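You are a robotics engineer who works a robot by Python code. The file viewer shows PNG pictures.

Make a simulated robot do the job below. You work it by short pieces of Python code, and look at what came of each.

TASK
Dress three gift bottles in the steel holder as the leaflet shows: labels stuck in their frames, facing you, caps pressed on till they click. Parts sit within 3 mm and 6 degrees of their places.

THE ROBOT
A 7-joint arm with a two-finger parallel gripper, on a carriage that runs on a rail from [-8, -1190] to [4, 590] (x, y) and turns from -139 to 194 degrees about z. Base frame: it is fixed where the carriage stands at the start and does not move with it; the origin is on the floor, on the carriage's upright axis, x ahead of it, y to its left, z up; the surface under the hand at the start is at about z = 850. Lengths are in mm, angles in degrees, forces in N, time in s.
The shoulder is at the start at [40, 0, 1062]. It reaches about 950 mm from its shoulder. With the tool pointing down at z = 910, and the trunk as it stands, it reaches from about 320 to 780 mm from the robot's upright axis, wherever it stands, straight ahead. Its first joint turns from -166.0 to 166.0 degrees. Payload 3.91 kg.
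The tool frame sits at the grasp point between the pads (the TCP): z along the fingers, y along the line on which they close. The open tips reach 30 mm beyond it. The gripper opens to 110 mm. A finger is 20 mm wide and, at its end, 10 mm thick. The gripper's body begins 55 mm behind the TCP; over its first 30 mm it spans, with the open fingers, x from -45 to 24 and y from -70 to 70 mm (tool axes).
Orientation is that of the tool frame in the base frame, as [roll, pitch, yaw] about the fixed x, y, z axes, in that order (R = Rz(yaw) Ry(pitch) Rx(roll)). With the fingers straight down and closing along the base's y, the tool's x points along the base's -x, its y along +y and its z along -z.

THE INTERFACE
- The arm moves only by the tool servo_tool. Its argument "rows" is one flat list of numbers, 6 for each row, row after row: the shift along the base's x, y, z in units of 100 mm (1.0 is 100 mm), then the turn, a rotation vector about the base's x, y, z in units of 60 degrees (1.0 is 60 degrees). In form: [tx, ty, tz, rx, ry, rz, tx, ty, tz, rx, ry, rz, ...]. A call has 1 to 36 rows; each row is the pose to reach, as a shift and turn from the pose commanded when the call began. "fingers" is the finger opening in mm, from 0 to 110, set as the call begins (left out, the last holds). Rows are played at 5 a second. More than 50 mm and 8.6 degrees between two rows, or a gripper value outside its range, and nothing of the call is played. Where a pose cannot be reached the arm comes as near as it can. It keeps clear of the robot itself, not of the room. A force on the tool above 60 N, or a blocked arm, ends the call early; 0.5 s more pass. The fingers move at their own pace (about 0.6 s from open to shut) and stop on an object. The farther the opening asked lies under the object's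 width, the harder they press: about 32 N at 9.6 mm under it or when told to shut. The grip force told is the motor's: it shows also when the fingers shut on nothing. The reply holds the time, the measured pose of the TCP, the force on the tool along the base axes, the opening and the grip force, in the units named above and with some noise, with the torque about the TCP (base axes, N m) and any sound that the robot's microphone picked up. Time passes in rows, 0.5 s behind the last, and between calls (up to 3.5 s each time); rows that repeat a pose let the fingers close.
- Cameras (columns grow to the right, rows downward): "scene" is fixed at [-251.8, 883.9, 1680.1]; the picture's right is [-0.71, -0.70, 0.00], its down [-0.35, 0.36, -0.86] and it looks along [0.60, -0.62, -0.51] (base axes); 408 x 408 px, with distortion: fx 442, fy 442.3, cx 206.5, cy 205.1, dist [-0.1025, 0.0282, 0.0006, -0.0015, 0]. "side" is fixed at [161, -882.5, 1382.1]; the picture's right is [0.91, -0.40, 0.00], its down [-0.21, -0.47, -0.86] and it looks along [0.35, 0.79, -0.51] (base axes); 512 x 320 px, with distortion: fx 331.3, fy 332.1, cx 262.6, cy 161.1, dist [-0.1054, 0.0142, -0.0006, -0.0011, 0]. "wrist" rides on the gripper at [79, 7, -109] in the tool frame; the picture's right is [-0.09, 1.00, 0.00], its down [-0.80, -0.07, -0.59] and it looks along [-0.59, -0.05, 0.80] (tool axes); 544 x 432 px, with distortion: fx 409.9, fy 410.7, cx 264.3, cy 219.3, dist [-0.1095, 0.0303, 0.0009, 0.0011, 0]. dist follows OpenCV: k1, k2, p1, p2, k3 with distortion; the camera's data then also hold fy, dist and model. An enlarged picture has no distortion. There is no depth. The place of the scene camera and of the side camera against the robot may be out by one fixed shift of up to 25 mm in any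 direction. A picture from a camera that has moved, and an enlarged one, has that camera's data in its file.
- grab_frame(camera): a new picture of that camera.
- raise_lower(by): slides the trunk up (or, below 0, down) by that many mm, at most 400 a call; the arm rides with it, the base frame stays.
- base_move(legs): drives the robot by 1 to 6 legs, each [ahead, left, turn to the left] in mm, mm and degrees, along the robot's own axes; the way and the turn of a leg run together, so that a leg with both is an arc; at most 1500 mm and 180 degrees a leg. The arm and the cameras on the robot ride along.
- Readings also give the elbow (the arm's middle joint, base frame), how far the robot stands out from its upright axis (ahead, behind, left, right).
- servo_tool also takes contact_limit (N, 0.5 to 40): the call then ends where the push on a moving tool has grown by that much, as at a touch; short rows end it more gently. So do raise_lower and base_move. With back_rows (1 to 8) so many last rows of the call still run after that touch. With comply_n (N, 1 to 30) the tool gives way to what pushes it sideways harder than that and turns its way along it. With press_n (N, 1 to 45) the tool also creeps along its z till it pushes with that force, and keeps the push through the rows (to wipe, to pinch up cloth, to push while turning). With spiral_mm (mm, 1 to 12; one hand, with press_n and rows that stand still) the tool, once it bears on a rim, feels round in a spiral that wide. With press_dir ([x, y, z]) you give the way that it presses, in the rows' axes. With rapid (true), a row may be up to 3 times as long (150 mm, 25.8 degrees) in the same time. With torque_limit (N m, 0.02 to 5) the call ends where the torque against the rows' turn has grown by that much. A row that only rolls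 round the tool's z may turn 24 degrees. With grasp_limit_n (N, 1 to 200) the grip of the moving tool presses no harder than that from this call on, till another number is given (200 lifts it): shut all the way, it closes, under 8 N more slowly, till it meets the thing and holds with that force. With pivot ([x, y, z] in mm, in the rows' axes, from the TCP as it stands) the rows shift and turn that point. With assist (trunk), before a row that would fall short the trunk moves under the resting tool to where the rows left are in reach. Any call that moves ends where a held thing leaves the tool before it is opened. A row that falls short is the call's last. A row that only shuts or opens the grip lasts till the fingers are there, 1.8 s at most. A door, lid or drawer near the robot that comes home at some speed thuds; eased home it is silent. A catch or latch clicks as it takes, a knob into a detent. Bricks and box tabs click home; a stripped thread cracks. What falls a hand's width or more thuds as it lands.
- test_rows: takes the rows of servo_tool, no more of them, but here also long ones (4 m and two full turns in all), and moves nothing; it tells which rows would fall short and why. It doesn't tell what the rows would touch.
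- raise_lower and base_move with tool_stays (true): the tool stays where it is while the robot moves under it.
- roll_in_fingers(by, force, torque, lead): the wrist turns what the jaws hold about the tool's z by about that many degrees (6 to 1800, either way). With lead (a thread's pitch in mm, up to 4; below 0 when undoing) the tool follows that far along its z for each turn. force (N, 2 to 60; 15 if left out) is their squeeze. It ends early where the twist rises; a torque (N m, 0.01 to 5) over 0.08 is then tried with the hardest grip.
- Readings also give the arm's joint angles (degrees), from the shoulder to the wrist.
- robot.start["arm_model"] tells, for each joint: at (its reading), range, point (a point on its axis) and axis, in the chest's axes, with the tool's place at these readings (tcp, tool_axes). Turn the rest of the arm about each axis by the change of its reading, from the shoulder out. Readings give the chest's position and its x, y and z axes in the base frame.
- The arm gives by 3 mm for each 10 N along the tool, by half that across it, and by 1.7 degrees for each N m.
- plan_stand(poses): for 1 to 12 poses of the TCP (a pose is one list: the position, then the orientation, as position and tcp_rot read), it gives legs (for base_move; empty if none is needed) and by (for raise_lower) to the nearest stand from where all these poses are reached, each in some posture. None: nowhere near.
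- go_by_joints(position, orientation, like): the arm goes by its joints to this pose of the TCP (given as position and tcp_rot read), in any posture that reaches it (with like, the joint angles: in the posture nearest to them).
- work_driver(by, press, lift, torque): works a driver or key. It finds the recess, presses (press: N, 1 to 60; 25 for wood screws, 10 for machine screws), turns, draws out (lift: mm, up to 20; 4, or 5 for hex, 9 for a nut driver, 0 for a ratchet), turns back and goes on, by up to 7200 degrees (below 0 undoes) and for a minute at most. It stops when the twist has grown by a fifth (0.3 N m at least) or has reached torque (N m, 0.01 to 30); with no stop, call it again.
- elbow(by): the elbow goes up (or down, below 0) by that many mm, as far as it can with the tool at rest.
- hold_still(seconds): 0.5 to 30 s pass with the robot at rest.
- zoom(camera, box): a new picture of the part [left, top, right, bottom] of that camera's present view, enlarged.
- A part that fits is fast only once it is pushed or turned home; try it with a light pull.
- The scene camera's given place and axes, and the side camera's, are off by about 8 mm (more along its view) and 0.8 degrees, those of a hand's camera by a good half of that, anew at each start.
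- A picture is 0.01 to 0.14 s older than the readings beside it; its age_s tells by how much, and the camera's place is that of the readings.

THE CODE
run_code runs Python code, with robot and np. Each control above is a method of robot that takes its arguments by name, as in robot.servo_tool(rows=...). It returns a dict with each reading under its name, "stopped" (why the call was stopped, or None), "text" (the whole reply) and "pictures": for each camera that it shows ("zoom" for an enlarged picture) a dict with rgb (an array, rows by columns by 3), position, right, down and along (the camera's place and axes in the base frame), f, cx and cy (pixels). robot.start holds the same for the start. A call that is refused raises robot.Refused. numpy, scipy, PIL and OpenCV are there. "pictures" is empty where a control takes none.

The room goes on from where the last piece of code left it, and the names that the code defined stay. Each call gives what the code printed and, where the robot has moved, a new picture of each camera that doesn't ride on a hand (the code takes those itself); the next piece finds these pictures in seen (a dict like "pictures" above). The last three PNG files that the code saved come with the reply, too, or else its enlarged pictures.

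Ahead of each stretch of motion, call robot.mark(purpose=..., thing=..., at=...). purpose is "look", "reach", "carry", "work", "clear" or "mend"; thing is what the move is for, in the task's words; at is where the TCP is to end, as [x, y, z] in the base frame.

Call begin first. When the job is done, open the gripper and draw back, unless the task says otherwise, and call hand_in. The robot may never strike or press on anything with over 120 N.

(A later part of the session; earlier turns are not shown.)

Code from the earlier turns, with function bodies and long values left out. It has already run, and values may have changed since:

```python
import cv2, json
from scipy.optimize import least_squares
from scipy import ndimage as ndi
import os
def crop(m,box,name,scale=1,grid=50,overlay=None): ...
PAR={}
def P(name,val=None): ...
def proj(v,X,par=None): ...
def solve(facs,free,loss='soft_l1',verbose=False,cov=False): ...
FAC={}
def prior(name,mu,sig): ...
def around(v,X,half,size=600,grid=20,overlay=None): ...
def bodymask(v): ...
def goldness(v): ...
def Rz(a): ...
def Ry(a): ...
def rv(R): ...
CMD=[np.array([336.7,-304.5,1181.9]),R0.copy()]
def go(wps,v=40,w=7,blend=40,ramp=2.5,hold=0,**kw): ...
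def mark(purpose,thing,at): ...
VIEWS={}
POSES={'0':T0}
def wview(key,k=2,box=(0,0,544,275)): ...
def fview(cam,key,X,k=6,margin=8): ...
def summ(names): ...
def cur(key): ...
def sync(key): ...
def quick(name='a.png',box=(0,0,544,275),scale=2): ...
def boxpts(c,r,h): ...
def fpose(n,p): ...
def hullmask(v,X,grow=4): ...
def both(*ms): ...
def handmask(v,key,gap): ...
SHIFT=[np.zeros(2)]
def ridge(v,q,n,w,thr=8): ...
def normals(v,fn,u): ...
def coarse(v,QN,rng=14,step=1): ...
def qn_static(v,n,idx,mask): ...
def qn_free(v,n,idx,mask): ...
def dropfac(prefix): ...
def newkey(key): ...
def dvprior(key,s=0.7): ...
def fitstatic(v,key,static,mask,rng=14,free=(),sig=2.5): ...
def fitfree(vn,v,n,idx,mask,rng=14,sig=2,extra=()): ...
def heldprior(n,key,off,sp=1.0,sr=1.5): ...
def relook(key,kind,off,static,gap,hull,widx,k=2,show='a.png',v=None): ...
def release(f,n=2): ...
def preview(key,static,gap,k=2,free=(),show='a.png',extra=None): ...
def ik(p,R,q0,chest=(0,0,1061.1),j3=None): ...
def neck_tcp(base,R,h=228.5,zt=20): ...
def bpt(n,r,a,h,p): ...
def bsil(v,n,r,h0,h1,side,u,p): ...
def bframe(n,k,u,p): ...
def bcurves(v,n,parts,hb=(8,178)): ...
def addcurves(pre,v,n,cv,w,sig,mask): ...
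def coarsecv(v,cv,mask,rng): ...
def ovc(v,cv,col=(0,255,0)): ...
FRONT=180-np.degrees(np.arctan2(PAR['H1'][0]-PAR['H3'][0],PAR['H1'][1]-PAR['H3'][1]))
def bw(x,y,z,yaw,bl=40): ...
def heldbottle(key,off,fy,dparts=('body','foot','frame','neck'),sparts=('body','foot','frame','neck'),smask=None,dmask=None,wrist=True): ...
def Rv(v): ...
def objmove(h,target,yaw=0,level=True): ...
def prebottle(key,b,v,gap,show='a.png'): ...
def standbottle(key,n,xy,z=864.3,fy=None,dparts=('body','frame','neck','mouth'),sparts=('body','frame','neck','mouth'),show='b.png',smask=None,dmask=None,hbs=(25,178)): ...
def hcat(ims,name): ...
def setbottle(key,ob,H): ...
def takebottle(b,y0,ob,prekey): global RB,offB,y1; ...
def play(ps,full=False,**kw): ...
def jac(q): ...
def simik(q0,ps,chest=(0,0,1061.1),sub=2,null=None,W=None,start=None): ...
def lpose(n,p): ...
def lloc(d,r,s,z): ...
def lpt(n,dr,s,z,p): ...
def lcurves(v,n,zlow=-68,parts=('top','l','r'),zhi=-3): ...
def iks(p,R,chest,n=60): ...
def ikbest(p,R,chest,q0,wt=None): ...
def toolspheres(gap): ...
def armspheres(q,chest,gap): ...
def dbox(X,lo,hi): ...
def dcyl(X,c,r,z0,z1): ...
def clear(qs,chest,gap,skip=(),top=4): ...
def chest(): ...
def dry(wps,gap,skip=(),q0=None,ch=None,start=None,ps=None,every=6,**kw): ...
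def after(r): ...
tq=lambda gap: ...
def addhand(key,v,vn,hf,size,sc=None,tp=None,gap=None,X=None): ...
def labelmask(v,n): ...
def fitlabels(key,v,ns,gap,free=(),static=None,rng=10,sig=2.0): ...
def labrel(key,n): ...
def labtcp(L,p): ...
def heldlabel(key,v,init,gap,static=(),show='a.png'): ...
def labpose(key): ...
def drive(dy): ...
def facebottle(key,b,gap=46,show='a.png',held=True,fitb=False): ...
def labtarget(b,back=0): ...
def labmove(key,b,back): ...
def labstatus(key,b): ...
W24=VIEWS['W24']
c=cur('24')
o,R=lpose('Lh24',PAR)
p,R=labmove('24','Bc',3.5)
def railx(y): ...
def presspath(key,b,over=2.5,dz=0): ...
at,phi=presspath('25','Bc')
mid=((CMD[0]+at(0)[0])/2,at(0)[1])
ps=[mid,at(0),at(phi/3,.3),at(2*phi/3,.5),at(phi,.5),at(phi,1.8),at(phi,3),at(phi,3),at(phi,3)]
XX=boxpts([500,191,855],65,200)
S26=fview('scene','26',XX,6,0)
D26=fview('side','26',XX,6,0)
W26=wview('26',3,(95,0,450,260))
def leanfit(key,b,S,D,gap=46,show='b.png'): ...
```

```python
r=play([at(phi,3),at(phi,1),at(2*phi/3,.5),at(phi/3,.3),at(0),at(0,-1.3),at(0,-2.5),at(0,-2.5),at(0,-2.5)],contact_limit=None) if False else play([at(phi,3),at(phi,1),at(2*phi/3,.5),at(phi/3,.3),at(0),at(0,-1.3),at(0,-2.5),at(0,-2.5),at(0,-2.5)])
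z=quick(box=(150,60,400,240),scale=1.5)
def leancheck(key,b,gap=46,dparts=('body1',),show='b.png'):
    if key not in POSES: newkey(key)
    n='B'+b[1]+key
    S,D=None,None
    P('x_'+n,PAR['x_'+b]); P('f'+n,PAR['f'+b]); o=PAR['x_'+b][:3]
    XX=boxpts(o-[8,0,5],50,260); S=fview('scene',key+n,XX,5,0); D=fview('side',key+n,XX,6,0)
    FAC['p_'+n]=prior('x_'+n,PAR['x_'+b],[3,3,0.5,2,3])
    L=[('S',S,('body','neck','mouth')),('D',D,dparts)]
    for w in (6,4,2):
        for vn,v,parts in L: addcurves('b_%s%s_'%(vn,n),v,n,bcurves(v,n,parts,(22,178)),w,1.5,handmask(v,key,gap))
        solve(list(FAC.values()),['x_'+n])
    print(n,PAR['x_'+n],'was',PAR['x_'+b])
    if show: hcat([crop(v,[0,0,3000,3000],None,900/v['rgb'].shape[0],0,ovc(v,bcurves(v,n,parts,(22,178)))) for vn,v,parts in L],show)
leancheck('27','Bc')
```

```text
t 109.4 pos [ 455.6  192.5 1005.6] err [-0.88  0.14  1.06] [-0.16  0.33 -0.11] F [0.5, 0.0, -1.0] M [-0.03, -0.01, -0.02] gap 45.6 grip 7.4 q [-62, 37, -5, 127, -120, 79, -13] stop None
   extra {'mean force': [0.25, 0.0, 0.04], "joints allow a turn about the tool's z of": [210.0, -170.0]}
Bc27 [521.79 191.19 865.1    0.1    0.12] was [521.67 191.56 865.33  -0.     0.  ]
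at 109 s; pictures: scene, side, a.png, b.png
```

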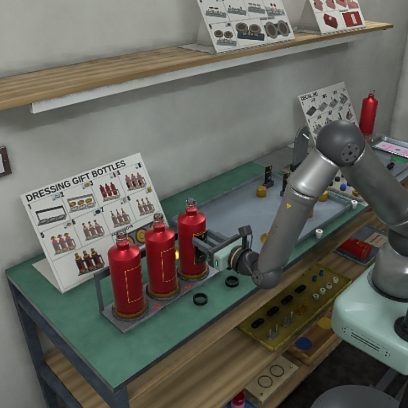

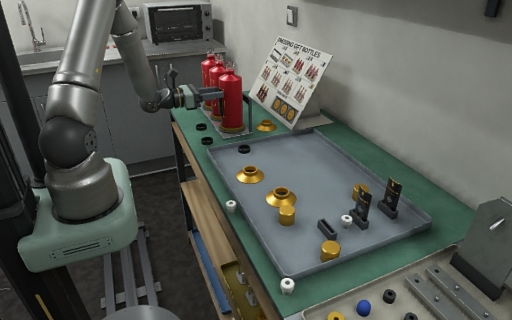

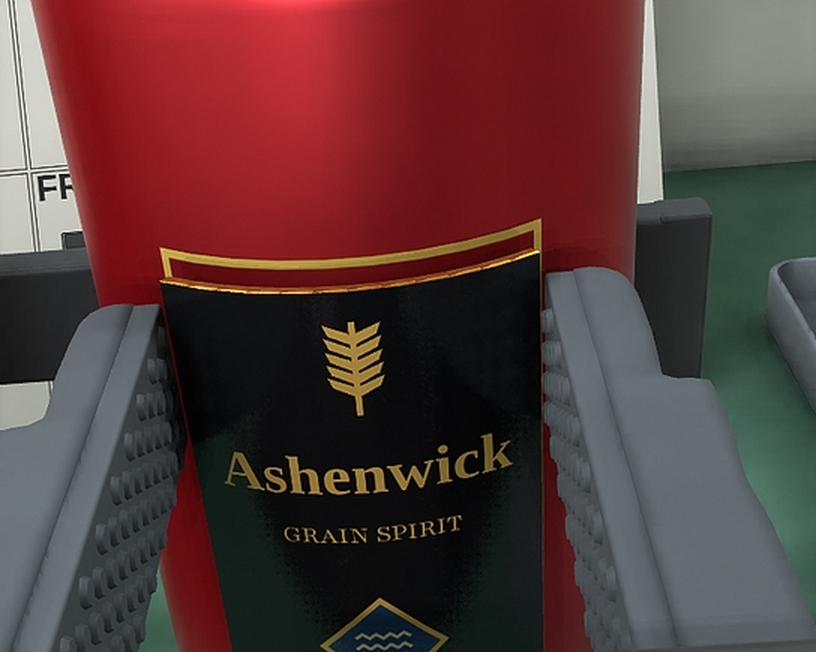

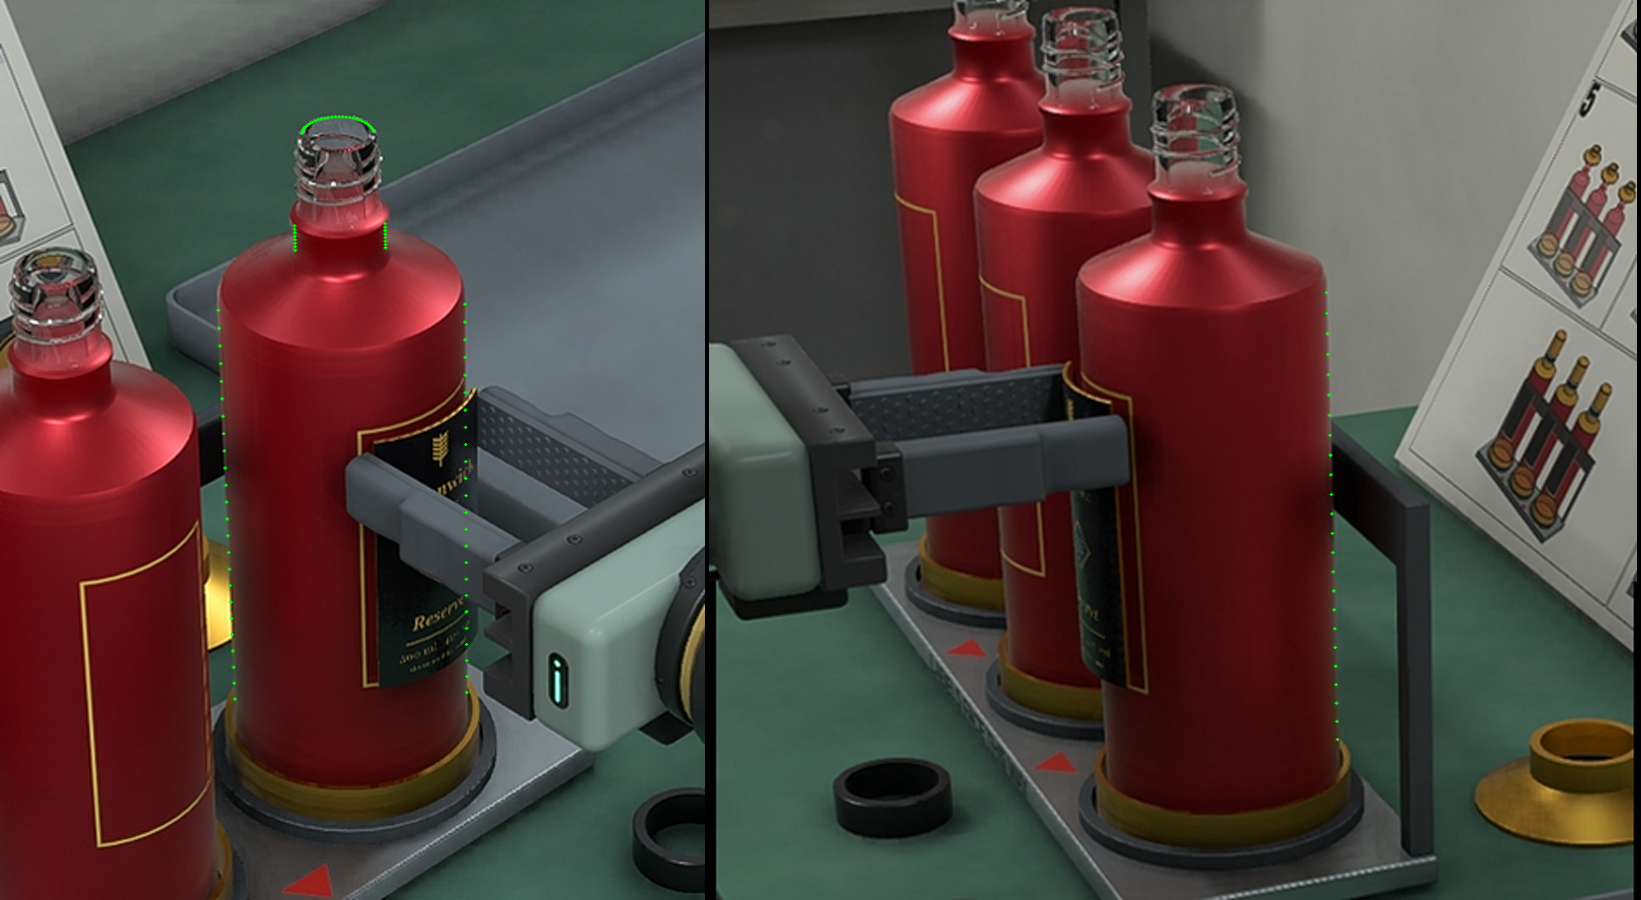

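```python
W27=facebottle('27','Bc',show=None); labstatus('27','Bc')
# pressed state (26)
n='Bp26'; P('x_'+n,np.r_[PAR['x_Bc'][:3]+[0,0,1.7],0,2.6]); P('f'+n,PAR['fBc'])
FAC['p_'+n]=((lambda p:np.r_[(p['x_Bp26']-np.r_[PAR['x_Bc'][:3]+[0,0,1.7],0,2.6])/[3,3,2,2,2],(p['fBp26']-179.3)/2]),['x_'+n,'f'+n])
for w in (6,4,2):
    for vn,v,parts in (('S',S26,('body',)),('D',D26,('body1',))): addcurves('b_%s26_'%vn,v,n,bcurves(v,n,parts,(22,178)),w,1.5,handmask(v,'26',46))
    solve(list(FAC.values()),['x_'+n])
print(PAR['x_'+n])
P('x_Lh26',labpose('26')); mm=both(handmask(W26,'26',46),labelmask(W26,'Lh26'))
for w in (9,5,3):
    addcurves('b_W26_',W26,n,[c for c in bcurves(W26,n,('body','frame'),(60,178))],w,2,handmask(W26,'26',46) if False else mm)
    solve(list(FAC.values()),['x_'+n,'dv_26'])
heldlabel('26',W26,labpose('26'),46,show=None); labstatus('26',n); print(PAR['x_'+n])
c=cur('26'); o,R=fpose(n,PAR)
tp=np.array([[x,s*22.75,30] for s in(-1,1) for x in(10,-10)])@c[1].T+c[0]; q=(tp-o)@R; print('tip radii',np.hypot(q[:,0],q[:,1]))
im=crop(W26,[300,370,760,800],None,2.2,50,ovc(W26,bcurves(W26,n,('frame',)),(255,0,255))+ovc(W26,lcurves(W26,'Lh26')))
im2=around(D26,c[0]+[30,0,-30],85,946,10)
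hcat([im,im2],'a.png')
```

```text
edge points in tool frame (x,y), overlap [(9.29, -22.88, 1.65), (-10.71, -22.93, 1.64), (9.17, 22.67, 1.62), (-10.83, 22.62, 1.61)]
Lh27 [ 483.89  192.26 1018.02   -0.2     0.35   -0.68]
shift [-2. -6.] vis-read [-0.16 -0.06 -0.61] vis-cmd [-1.04  0.08  0.45] [-0.09  0.29 -0.12]
label vs place: top [-3.26  0.21  0.17] mid [-3.54  0.05  0.18] rot [-0.2   0.34  0.06]
[521.48 191.24 867.03   0.14   2.25]
edge points in tool frame (x,y), overlap [(9.4, -22.9, 1.88), (-10.6, -22.94, 1.81), (9.31, 22.65, 1.89), (-10.69, 22.61, 1.83)]
Lh26 [ 493.3   191.58 1021.53   -0.21    1.9    -0.63]
label vs place: top [0.42 0.12 0.81] mid [ 0.66 -0.07  0.82] rot [-0.23 -0.28  0.1 ]
[521.57 191.12 867.01   0.04   2.18]
tip radii [39.47 39.37 39.41 39.45]
at 109 s; pictures: a.png
```

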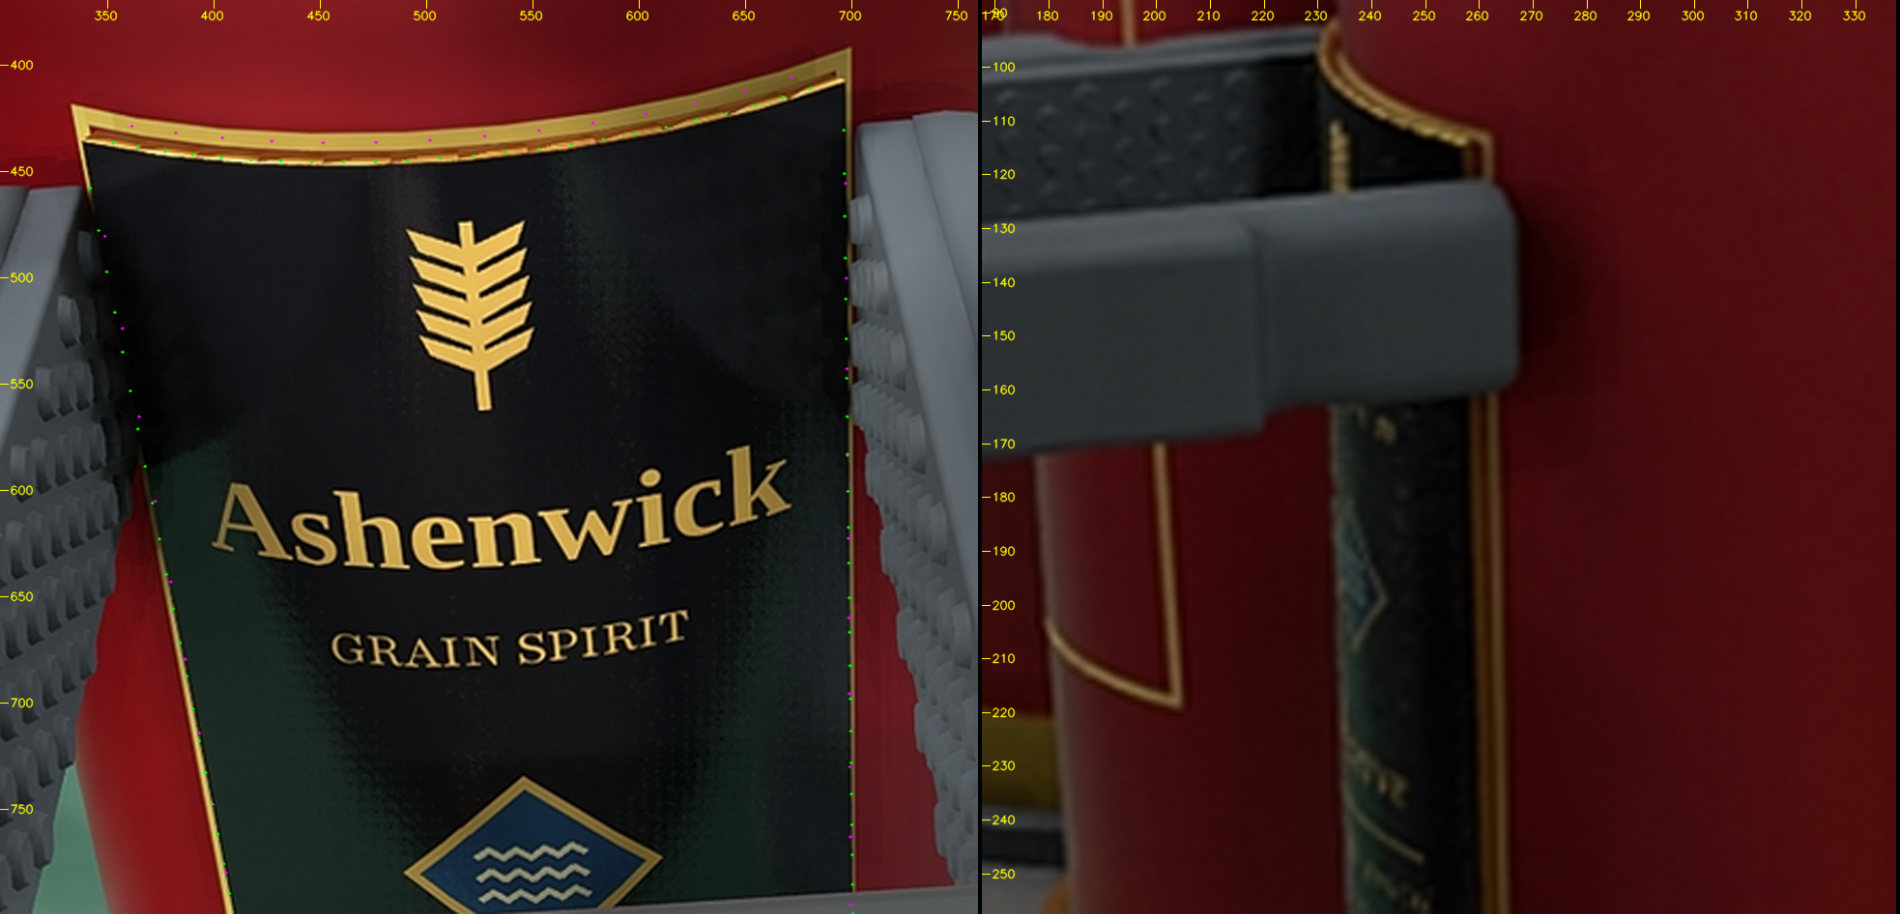

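```python
def texpose(vref,kref,v,k,show=False):
    """pose change of the label in the tool frame between two wrist views"""
    n='Lh'+kref; cr=cur(kref); c=cur(k)
    s,zz=np.meshgrid(np.linspace(-.9,.9,170),np.linspace(-4,-62,220)); X=lpt(n,0,s.ravel(),zz.ravel(),PAR)
    Xt=(X-cr[0])@cr[1]; ctr=np.array([0,0,28.2])
    q=proj(vref,X); ok=bodymask(vref)(q+[0,10]); Xt=Xt[ok]; q=q[ok]
    def G(v):
        im=v['rgb'].astype(np.float32); g=im[...,0]-im[...,2]; s=v['f']/1230
        m=(g>0.45*np.percentile(g[int(g.shape[0]*.55):,int(g.shape[1]*.4):int(g.shape[1]*.55)],98)).astype(np.float32)
        g=cv2.GaussianBlur(g,(0,0),1.0*s); loc=cv2.dilate(g,np.ones((int(15*s),int(15*s)))); return np.clip(g/np.maximum(loc,60),0,1)
    g0=ndi.map_coordinates(G(vref),[q[:,1],q[:,0]],order=1); g1=G(v)
    def f(a):
        Y=(Xt-ctr)@Rv(a[3:]).T+ctr+a[:3]; q=proj(v,Y@c[1].T+c[0]); return ndi.map_coordinates(g1,[q[:,1],q[:,0]],order=1)-g0
    s=least_squares(f,np.zeros(6),diff_step=None,x_scale=[.1,.1,.1,.1,.1,.1],loss='soft_l1',f_scale=0.1,jac=lambda a:np.stack([(f(a+np.eye(6)[i]*.02)-f(a-np.eye(6)[i]*.02))/.04 for i in range(6)],1))
    return s.x,np.sqrt(np.mean(s.fun**2))
for k in ('22','23','24','26','27'):
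    print(k,texpose(VIEWS['W25'],'25',VIEWS['W'+k],k))
print(sorted(os.listdir('.'))[-10:])
```

```text
22 (array([ 0.05,  0.01, -0.01, -0.03, -0.56, -0.24]), np.float32(0.131192))
23 (array([ 0.  ,  0.01, -0.04, -0.03, -0.03,  0.01]), np.float32(0.025068728))
24 (array([ 0.01,  0.  , -0.02, -0.  ,  0.01,  0.  ]), np.float32(0.0058665858))
26 (array([-0., -0.,  0.,  0., -0., -0.]), np.float32(0.00649722))
27 (array([-0.  ,  0.  ,  0.01, -0.  , -0.  , -0.01]), np.float32(0.005343664))
['a.png', 'b.png', 'c.png', 'now.json', 'pics', 'printed.txt', 'w.png', 'z1.png', 'z2.png', 'z3.png']
at 109 s; pictures: none, as the robot has not moved
```

```python
sync('27')
for k in ('24','25'): pass
P('x_Lh27',labpose('27'))
p0,Rq=labmove('27','Bc',0); tipc=p0+30*Rq[:,2]
def pit(th,ex): Q=Ry(th); return (tipc+Q@(p0-tipc)+[ex,0,0],Q@Rq)
mark('mend','label',p0)
r=play([pit(-1.3,-2.8),pit(-1.3,-1.6),pit(-1.3,-0.6),pit(-1.3,0.4),pit(-1.3,1.2),pit(-1.3,1.2),pit(-1.3,1.2),pit(-1.3,1.2)],full=True,contact_limit=10)
W28=wview('28',3,(95,0,450,260)); print(texpose(VIEWS['W25'],'25',W28,'28'))
crop(W28,[250,330,810,820],'a.png',2,50)
leancheck('28','Bc')
```

```text
sync [-1.04  0.08  0.45] [-0.09  0.29 -0.12]
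t 111.2 pos [ 460.2  192.3 1004.8] err [0.08 0.03 0.95] [ 0.08 -0.21 -0.12] F [-0.4, 0.3, -0.4] M [0.01, 0.02, 0.01] gap 45.7 grip 7.7 q [-62, 39, -6, 126, -120, 81, -11] stop None
   extra {'mean force': [-1.61, -0.29, 0.43], "joints allow a turn about the tool's z of": [210.0, -170.0]}
time_s: 111.2
position: [460.2, 192.3, 1004.8]
tcp_rot: [-0.7, -88.2, 180.0]
force: [-0.4, 0.3, -0.4]
mean force: [-1.61, -0.29, 0.43]
moment: [0.01, 0.02, 0.01]
finger_gap: 45.7
gripper_force: 7.7
joint angles: [-62.0, 38.8, -5.8, 126.1, -120.3, 80.7, -11.2]
elbow: [168.8, 96.1, 1337.0]
joints allow a turn about the tool's z of: [210.0, -170.0]
trunk travel left (down, up): [-507.0, 83.0]
robot x, y, heading: [-1.5, -140.7, -0.1]
stands out: [493.0, 209.0, 939.0, 1263.0]
chest position: [-2.3, -138.8, 1062.2]
chest axes: [[1.0, 0.0017, 0.0], [-0.0017, 1.0, 0.0], [0.0, 0.0, 1.0]]
(array([-0.07,  0.  ,  0.55,  0.06, -1.82, -0.09]), np.float32(0.009279783))
Bc28 [522.22 191.59 864.83   0.09   0.15] was [521.67 191.56 865.33  -0.     0.  ]
at 111 s; pictures: scene, side, a.png, b.png
```

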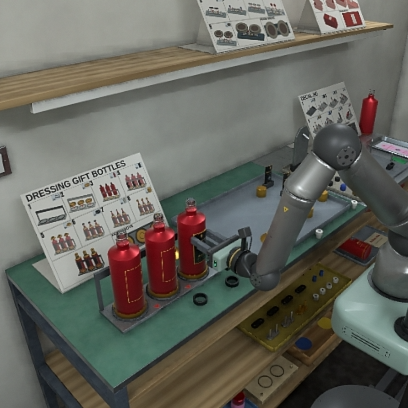

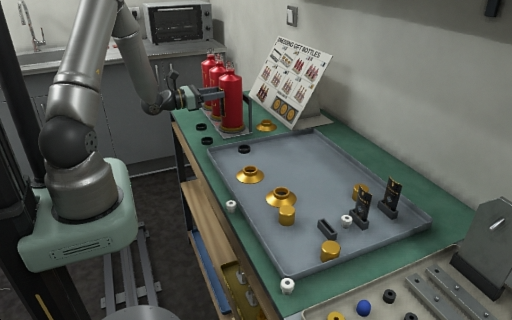

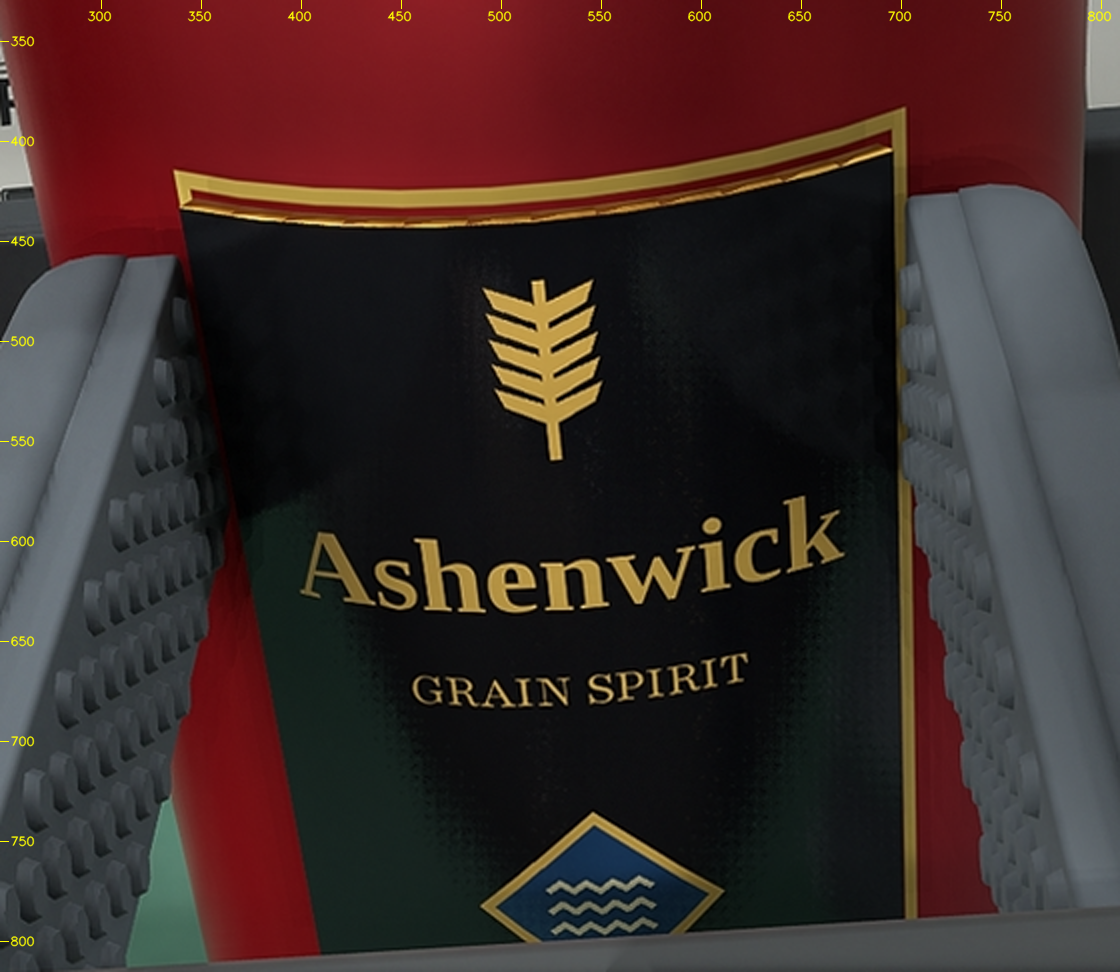

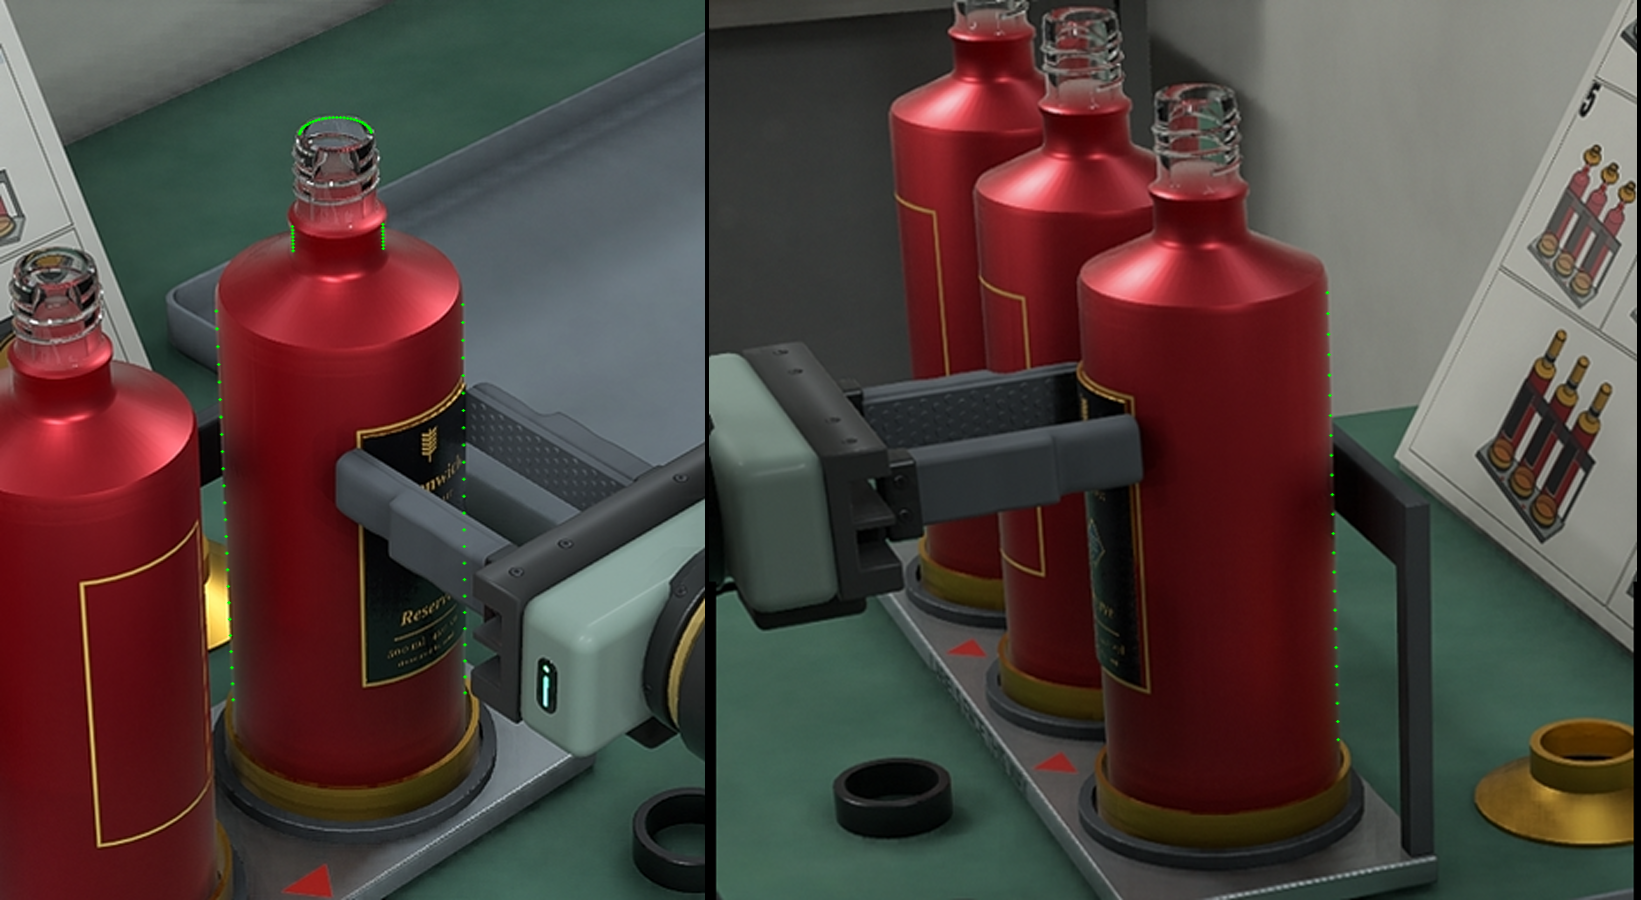

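```python
mark('work','label',pit(-1.3,-1.5)[0])
r=play([pit(-1.3,0.3),pit(-1.3,-0.6),pit(-1.3,-1.5),pit(-1.3,-1.5),pit(-1.3,-1.5),pit(-1.3,-1.5)])
W29=wview('29',3,(95,0,450,260)); print(texpose(VIEWS['W25'],'25',W29,'29'))
crop(W29,[250,330,810,820],'a.png',2,50)
leancheck('29','Bc')
```

```text
t 112.5 pos [ 457.4  193.1 1005.6] err [-0.02  0.83  1.75] [ 0.1  -0.11 -0.42] F [-0.6, 0.7, -0.2] M [0.01, 0.02, 0.0] gap 45.5 grip 7.4 q [-62, 39, -6, 126, -120, 81, -11] stop None
   extra {'mean force': [0.14, -0.08, -0.22], "joints allow a turn about the tool's z of": [210.0, -170.0]}
(array([-0.08,  0.  ,  0.55,  0.07, -1.82, -0.09]), np.float32(0.008376669))
Bc29 [522.24 191.75 865.06   0.14   0.13] was [521.67 191.56 865.33  -0.     0.  ]
at 113 s; pictures: scene, side, a.png, b.png
```

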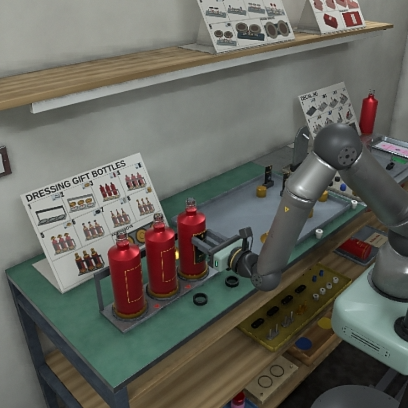

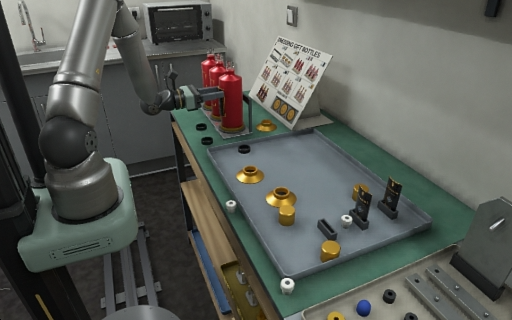

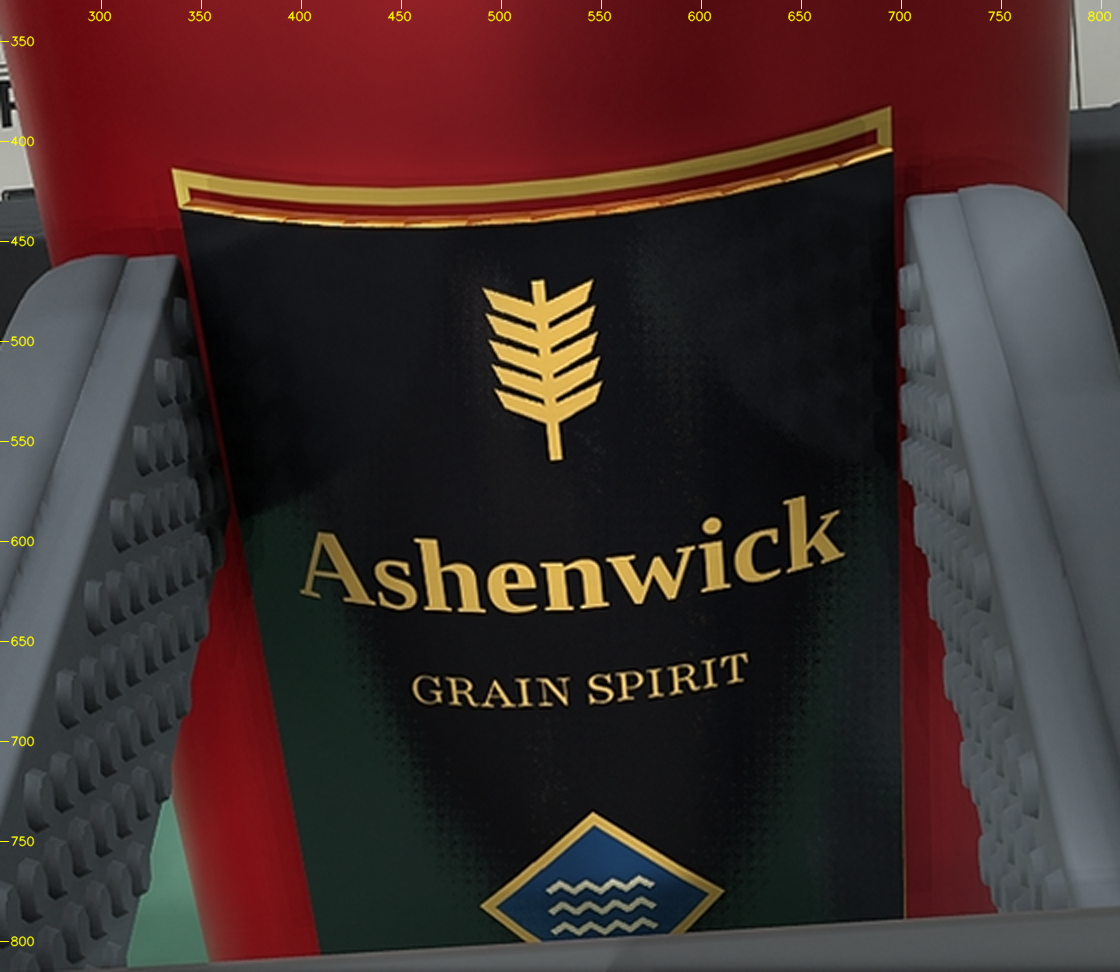

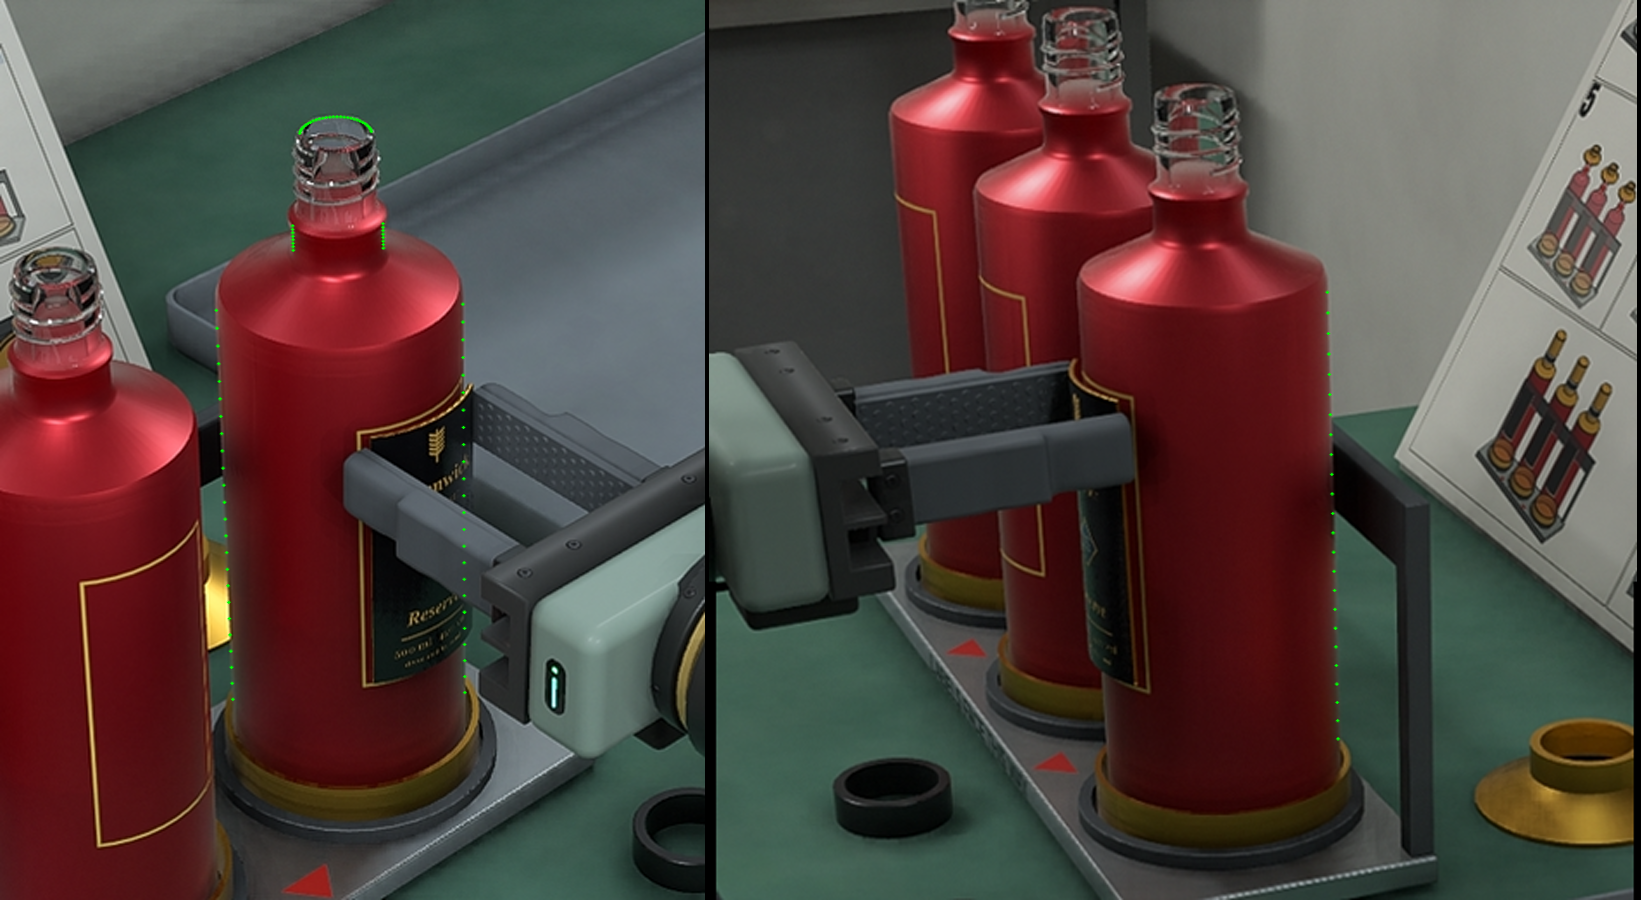

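```python
d,_=texpose(VIEWS['W25'],'25',W29,'29'); ctr=np.array([0,0,28.2])
c=cur('25'); o,R=lpose('Lh25',PAR); rel25=(c[1].T@(o-c[0]),c[1].T@R)
relL=(Rv(d[3:])@(rel25[0]-ctr)+ctr+d[:3],Rv(d[3:])@rel25[1])
# bottle has shifted a little
dropfac('b_SBc_'); dropfac('b_DBc_'); dropfac('b_W24_'); dropfac('b_W25_'); dropfac('b_W27_')
PAR['x_Bc'][:2]=PAR['x_Bc29'][:2]+[0.2,-0.2]
FAC['p_Bc2']=prior('x_Bc',PAR['x_Bc'],[.3,.3,.2,.03,.03]); FAC['p_fBc']=prior('fBc',PAR['fBc'],[.5])
def facebottle2(key,b,v,gap=46):
    m=handmask(v,key,gap); P('x_Lh'+key,labpose(key)); mm=both(m,hullmask(v,np.vstack([lpt('Lh'+key,0,np.linspace(-1,1,9),z,PAR) for z in(0,-96)]),7))
    cv=bcurves(v,b,['body','frame','neck'],(60,178)); SHIFT[0]=coarsecv(v,cv,mm,12)
    for w in (7,5,4):
        addcurves('b_W%s_'%key,v,b,cv,w,2.0,mm); SHIFT[0]=np.zeros(2); solve(list(FAC.values()),['dv_'+key])
    P('x_Lh'+key,labpose(key)); labstatus(key,b); c=cur(key); print('vis-cmd',c[0]-CMD[0],rv(c[1]@CMD[1].T),[k for k in FAC if k.startswith('b_W%s_'%key)])
    crop(v,[0,0,3000,3000],'a.png',1,100,ovc(v,cv,(255,0,255))+ovc(v,lcurves(v,'Lh'+key)))
facebottle2('29','Bc',W29)
```

```text
label vs place: top [-1.83 -0.43  1.32] mid [-1.88 -0.33  1.32] rot [ 0.12  0.06 -0.02]
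vis-cmd [-0.07 -0.27  1.19] [ 0.12 -0.16 -0.34] ['b_W29_b-1', 'b_W29_b1']
at 113 s; pictures: a.png
```

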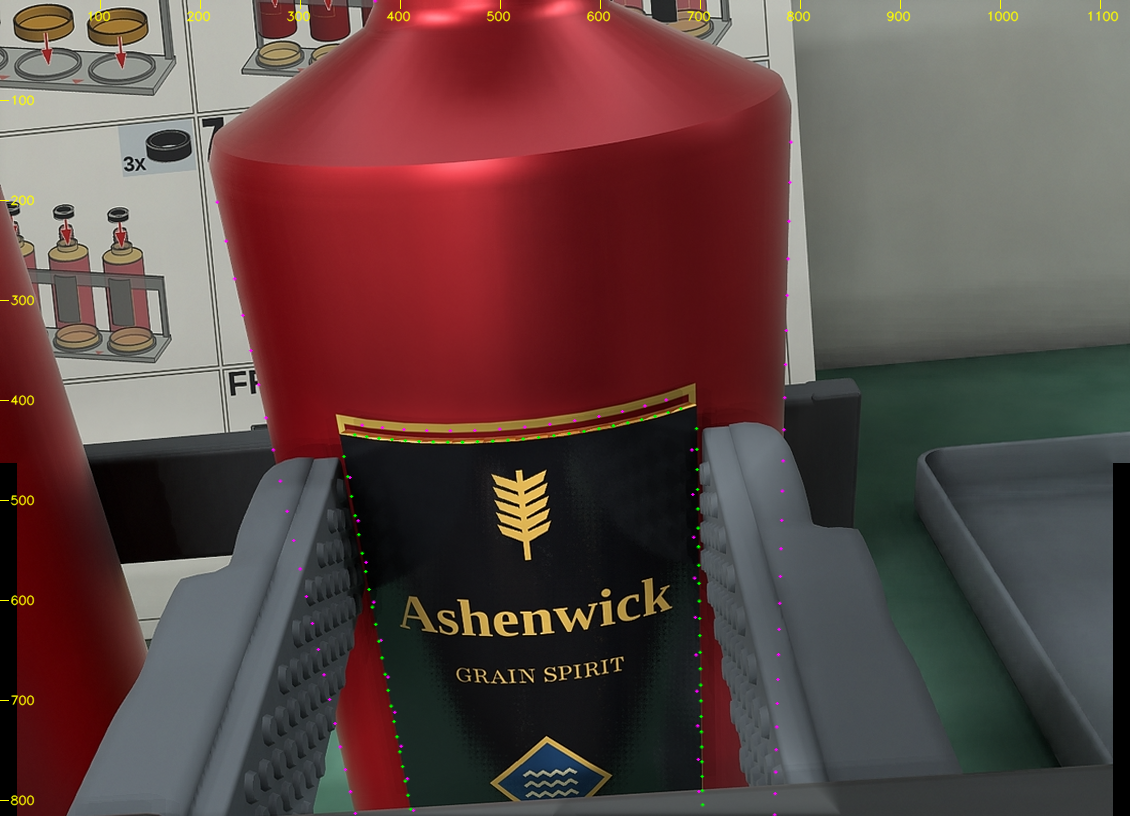

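```python
def ridge_top(v,q,n,w):
    """uppermost gold band's upper edge along the image column"""
    out=[]; g=goldness(v)
    for qi in q:
        ys=np.arange(qi[1]-w-8,qi[1]+w+4,.25); pr=ndi.map_coordinates(g,[ys,np.full(len(ys),qi[0])],order=1); b=pr[:6].mean(); 
        k=np.where(pr>b+28)[0]
        if len(k)==0 or k[0]<7: continue
        top=pr[k[0]:k[0]+14].max(); j=np.where(pr>(b+top)/2)[0][0]; out.append([qi[0],ys[j]-.25*(pr[j]-(b+top)/2)/(pr[j]-pr[j-1])])
    return np.array(out).reshape(-1,2)
def ftopcv(b): return ('ftop',lambda u,p:bpt(b,p['dF'][0],np.radians(p['f'+b][0]+p['dF'][1]*(2*u-1)),p['dF'][3]+0.62+0*u,p),np.linspace(.06,.94,20),ridge_top,['dF','f'+b])
def facebottle2(key,b,v=None,gap=46,show='a.png',held=True):
    v=v or wview(key,3,(95,0,450,260))
    m=handmask(v,key,gap); mm=m
    if held: P('x_Lh'+key,labpose(key)); mm=both(m,hullmask(v,np.vstack([lpt('Lh'+key,0,np.linspace(-1,1,9),z,PAR) for z in(0,-96)]),7))
    cv=bcurves(v,b,['body','frame'],(60,178)); cv=[c for c in cv if c[0]!='f3']; SHIFT[0]=np.array([coarsecv(v,cv,mm,14)[0],0])
    for w in (12,5,4):
        addcurves('b_W%s_'%key,v,b,cv,min(w,6),2.0,mm); addcurves('bt_W%s_'%key,v,b,[ftopcv(b)],w,2.0,None); SHIFT[0]=np.zeros(2); solve(list(FAC.values()),['dv_'+key])
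    o=ovc(v,cv+[ftopcv(b)],(255,0,255))
    if held: P('x_Lh'+key,labpose(key)); labstatus(key,b); o+=ovc(v,lcurves(v,'Lh'+key))
    c=cur(key); print('vis-cmd',c[0]-CMD[0],rv(c[1]@CMD[1].T),[k for k in FAC if k.startswith(('b_W%s_'%key,'bt_W%s_'%key))])
    if show: crop(v,[0,0,3000,3000],show,1,100,o)
    return v
facebottle2('29','Bc',W29); sync('29')
at,phi=presspath('29','Bc')
def lead(a,th=0.3):
    p,R=a; tipc=p+30*R[:,2]; Q=Ry(th); return (tipc+Q@(p-tipc),Q@R)
mark('work','label',at(phi)[0])
ps=[lead(a) for a in [at(0,-.7),at(0,0),at(phi/3,.5),at(2*phi/3,.8),at(phi,1),at(phi,2.5),at(phi,4),at(phi,5),at(phi,5),at(phi,5),at(phi,5),at(phi,5)]]
r=play(ps,full=True,contact_limit=18)
W30=wview('30',3,(95,0,450,260)); print(texpose(VIEWS['W25'],'25',W30,'30'))
crop(W30,[250,330,810,820],'b.png',2,50)
```

```text
label vs place: top [-1.84 -0.44  1.  ] mid [-1.89 -0.33  1.  ] rot [ 0.13  0.06 -0.02]
vis-cmd [-0.08 -0.27  0.87] [ 0.12 -0.16 -0.34] ['b_W29_b-1', 'b_W29_b1', 'bt_W29_ftop']
sync [-0.08 -0.27  0.87] [ 0.12 -0.16 -0.34]
lean 1.8299053918023116
t 115.1 pos [ 465.   192.8 1006.4] err [-3.68  0.48 -0.63] [-0.16  0.   -0.34] F [-11.7, 0.6, 1.0] M [0.0, 0.08, -0.06] gap 45.8 grip 7.5 q [-61, 37, -6, 126, -120, 78, -13] stop None
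   extra {'mean force': [-11.23, -0.14, 0.47], "joints allow a turn about the tool's z of": [220.0, -170.0]}
time_s: 115.1
position: [465.0, 192.8, 1006.4]
tcp_rot: [142.3, -89.4, 36.8]
force: [-11.7, 0.6, 1.0]
mean force: [-11.23, -0.14, 0.47]
moment: [0.0, 0.08, -0.06]
finger_gap: 45.8
gripper_force: 7.5
joint angles: [-61.2, 37.4, -5.6, 125.9, -120.5, 77.8, -13.0]
elbow: [169.0, 89.1, 1338.6]
joints allow a turn about the tool's z of: [220.0, -170.0]
trunk travel left (down, up): [-507.0, 83.0]
robot x, y, heading: [-1.5, -140.7, -0.1]
stands out: [497.0, 209.0, 939.0, 1263.0]
chest position: [-3.5, -139.1, 1062.1]
chest axes: [[1.0, 0.0017, 0.0008], [-0.0017, 1.0, 0.0], [-0.0008, 0.0, 1.0]]
(array([-0.07,  0.  ,  0.55,  0.07, -1.82, -0.09]), np.float32(0.009191244))
at 115 s; pictures: scene, side, a.png, b.png
```

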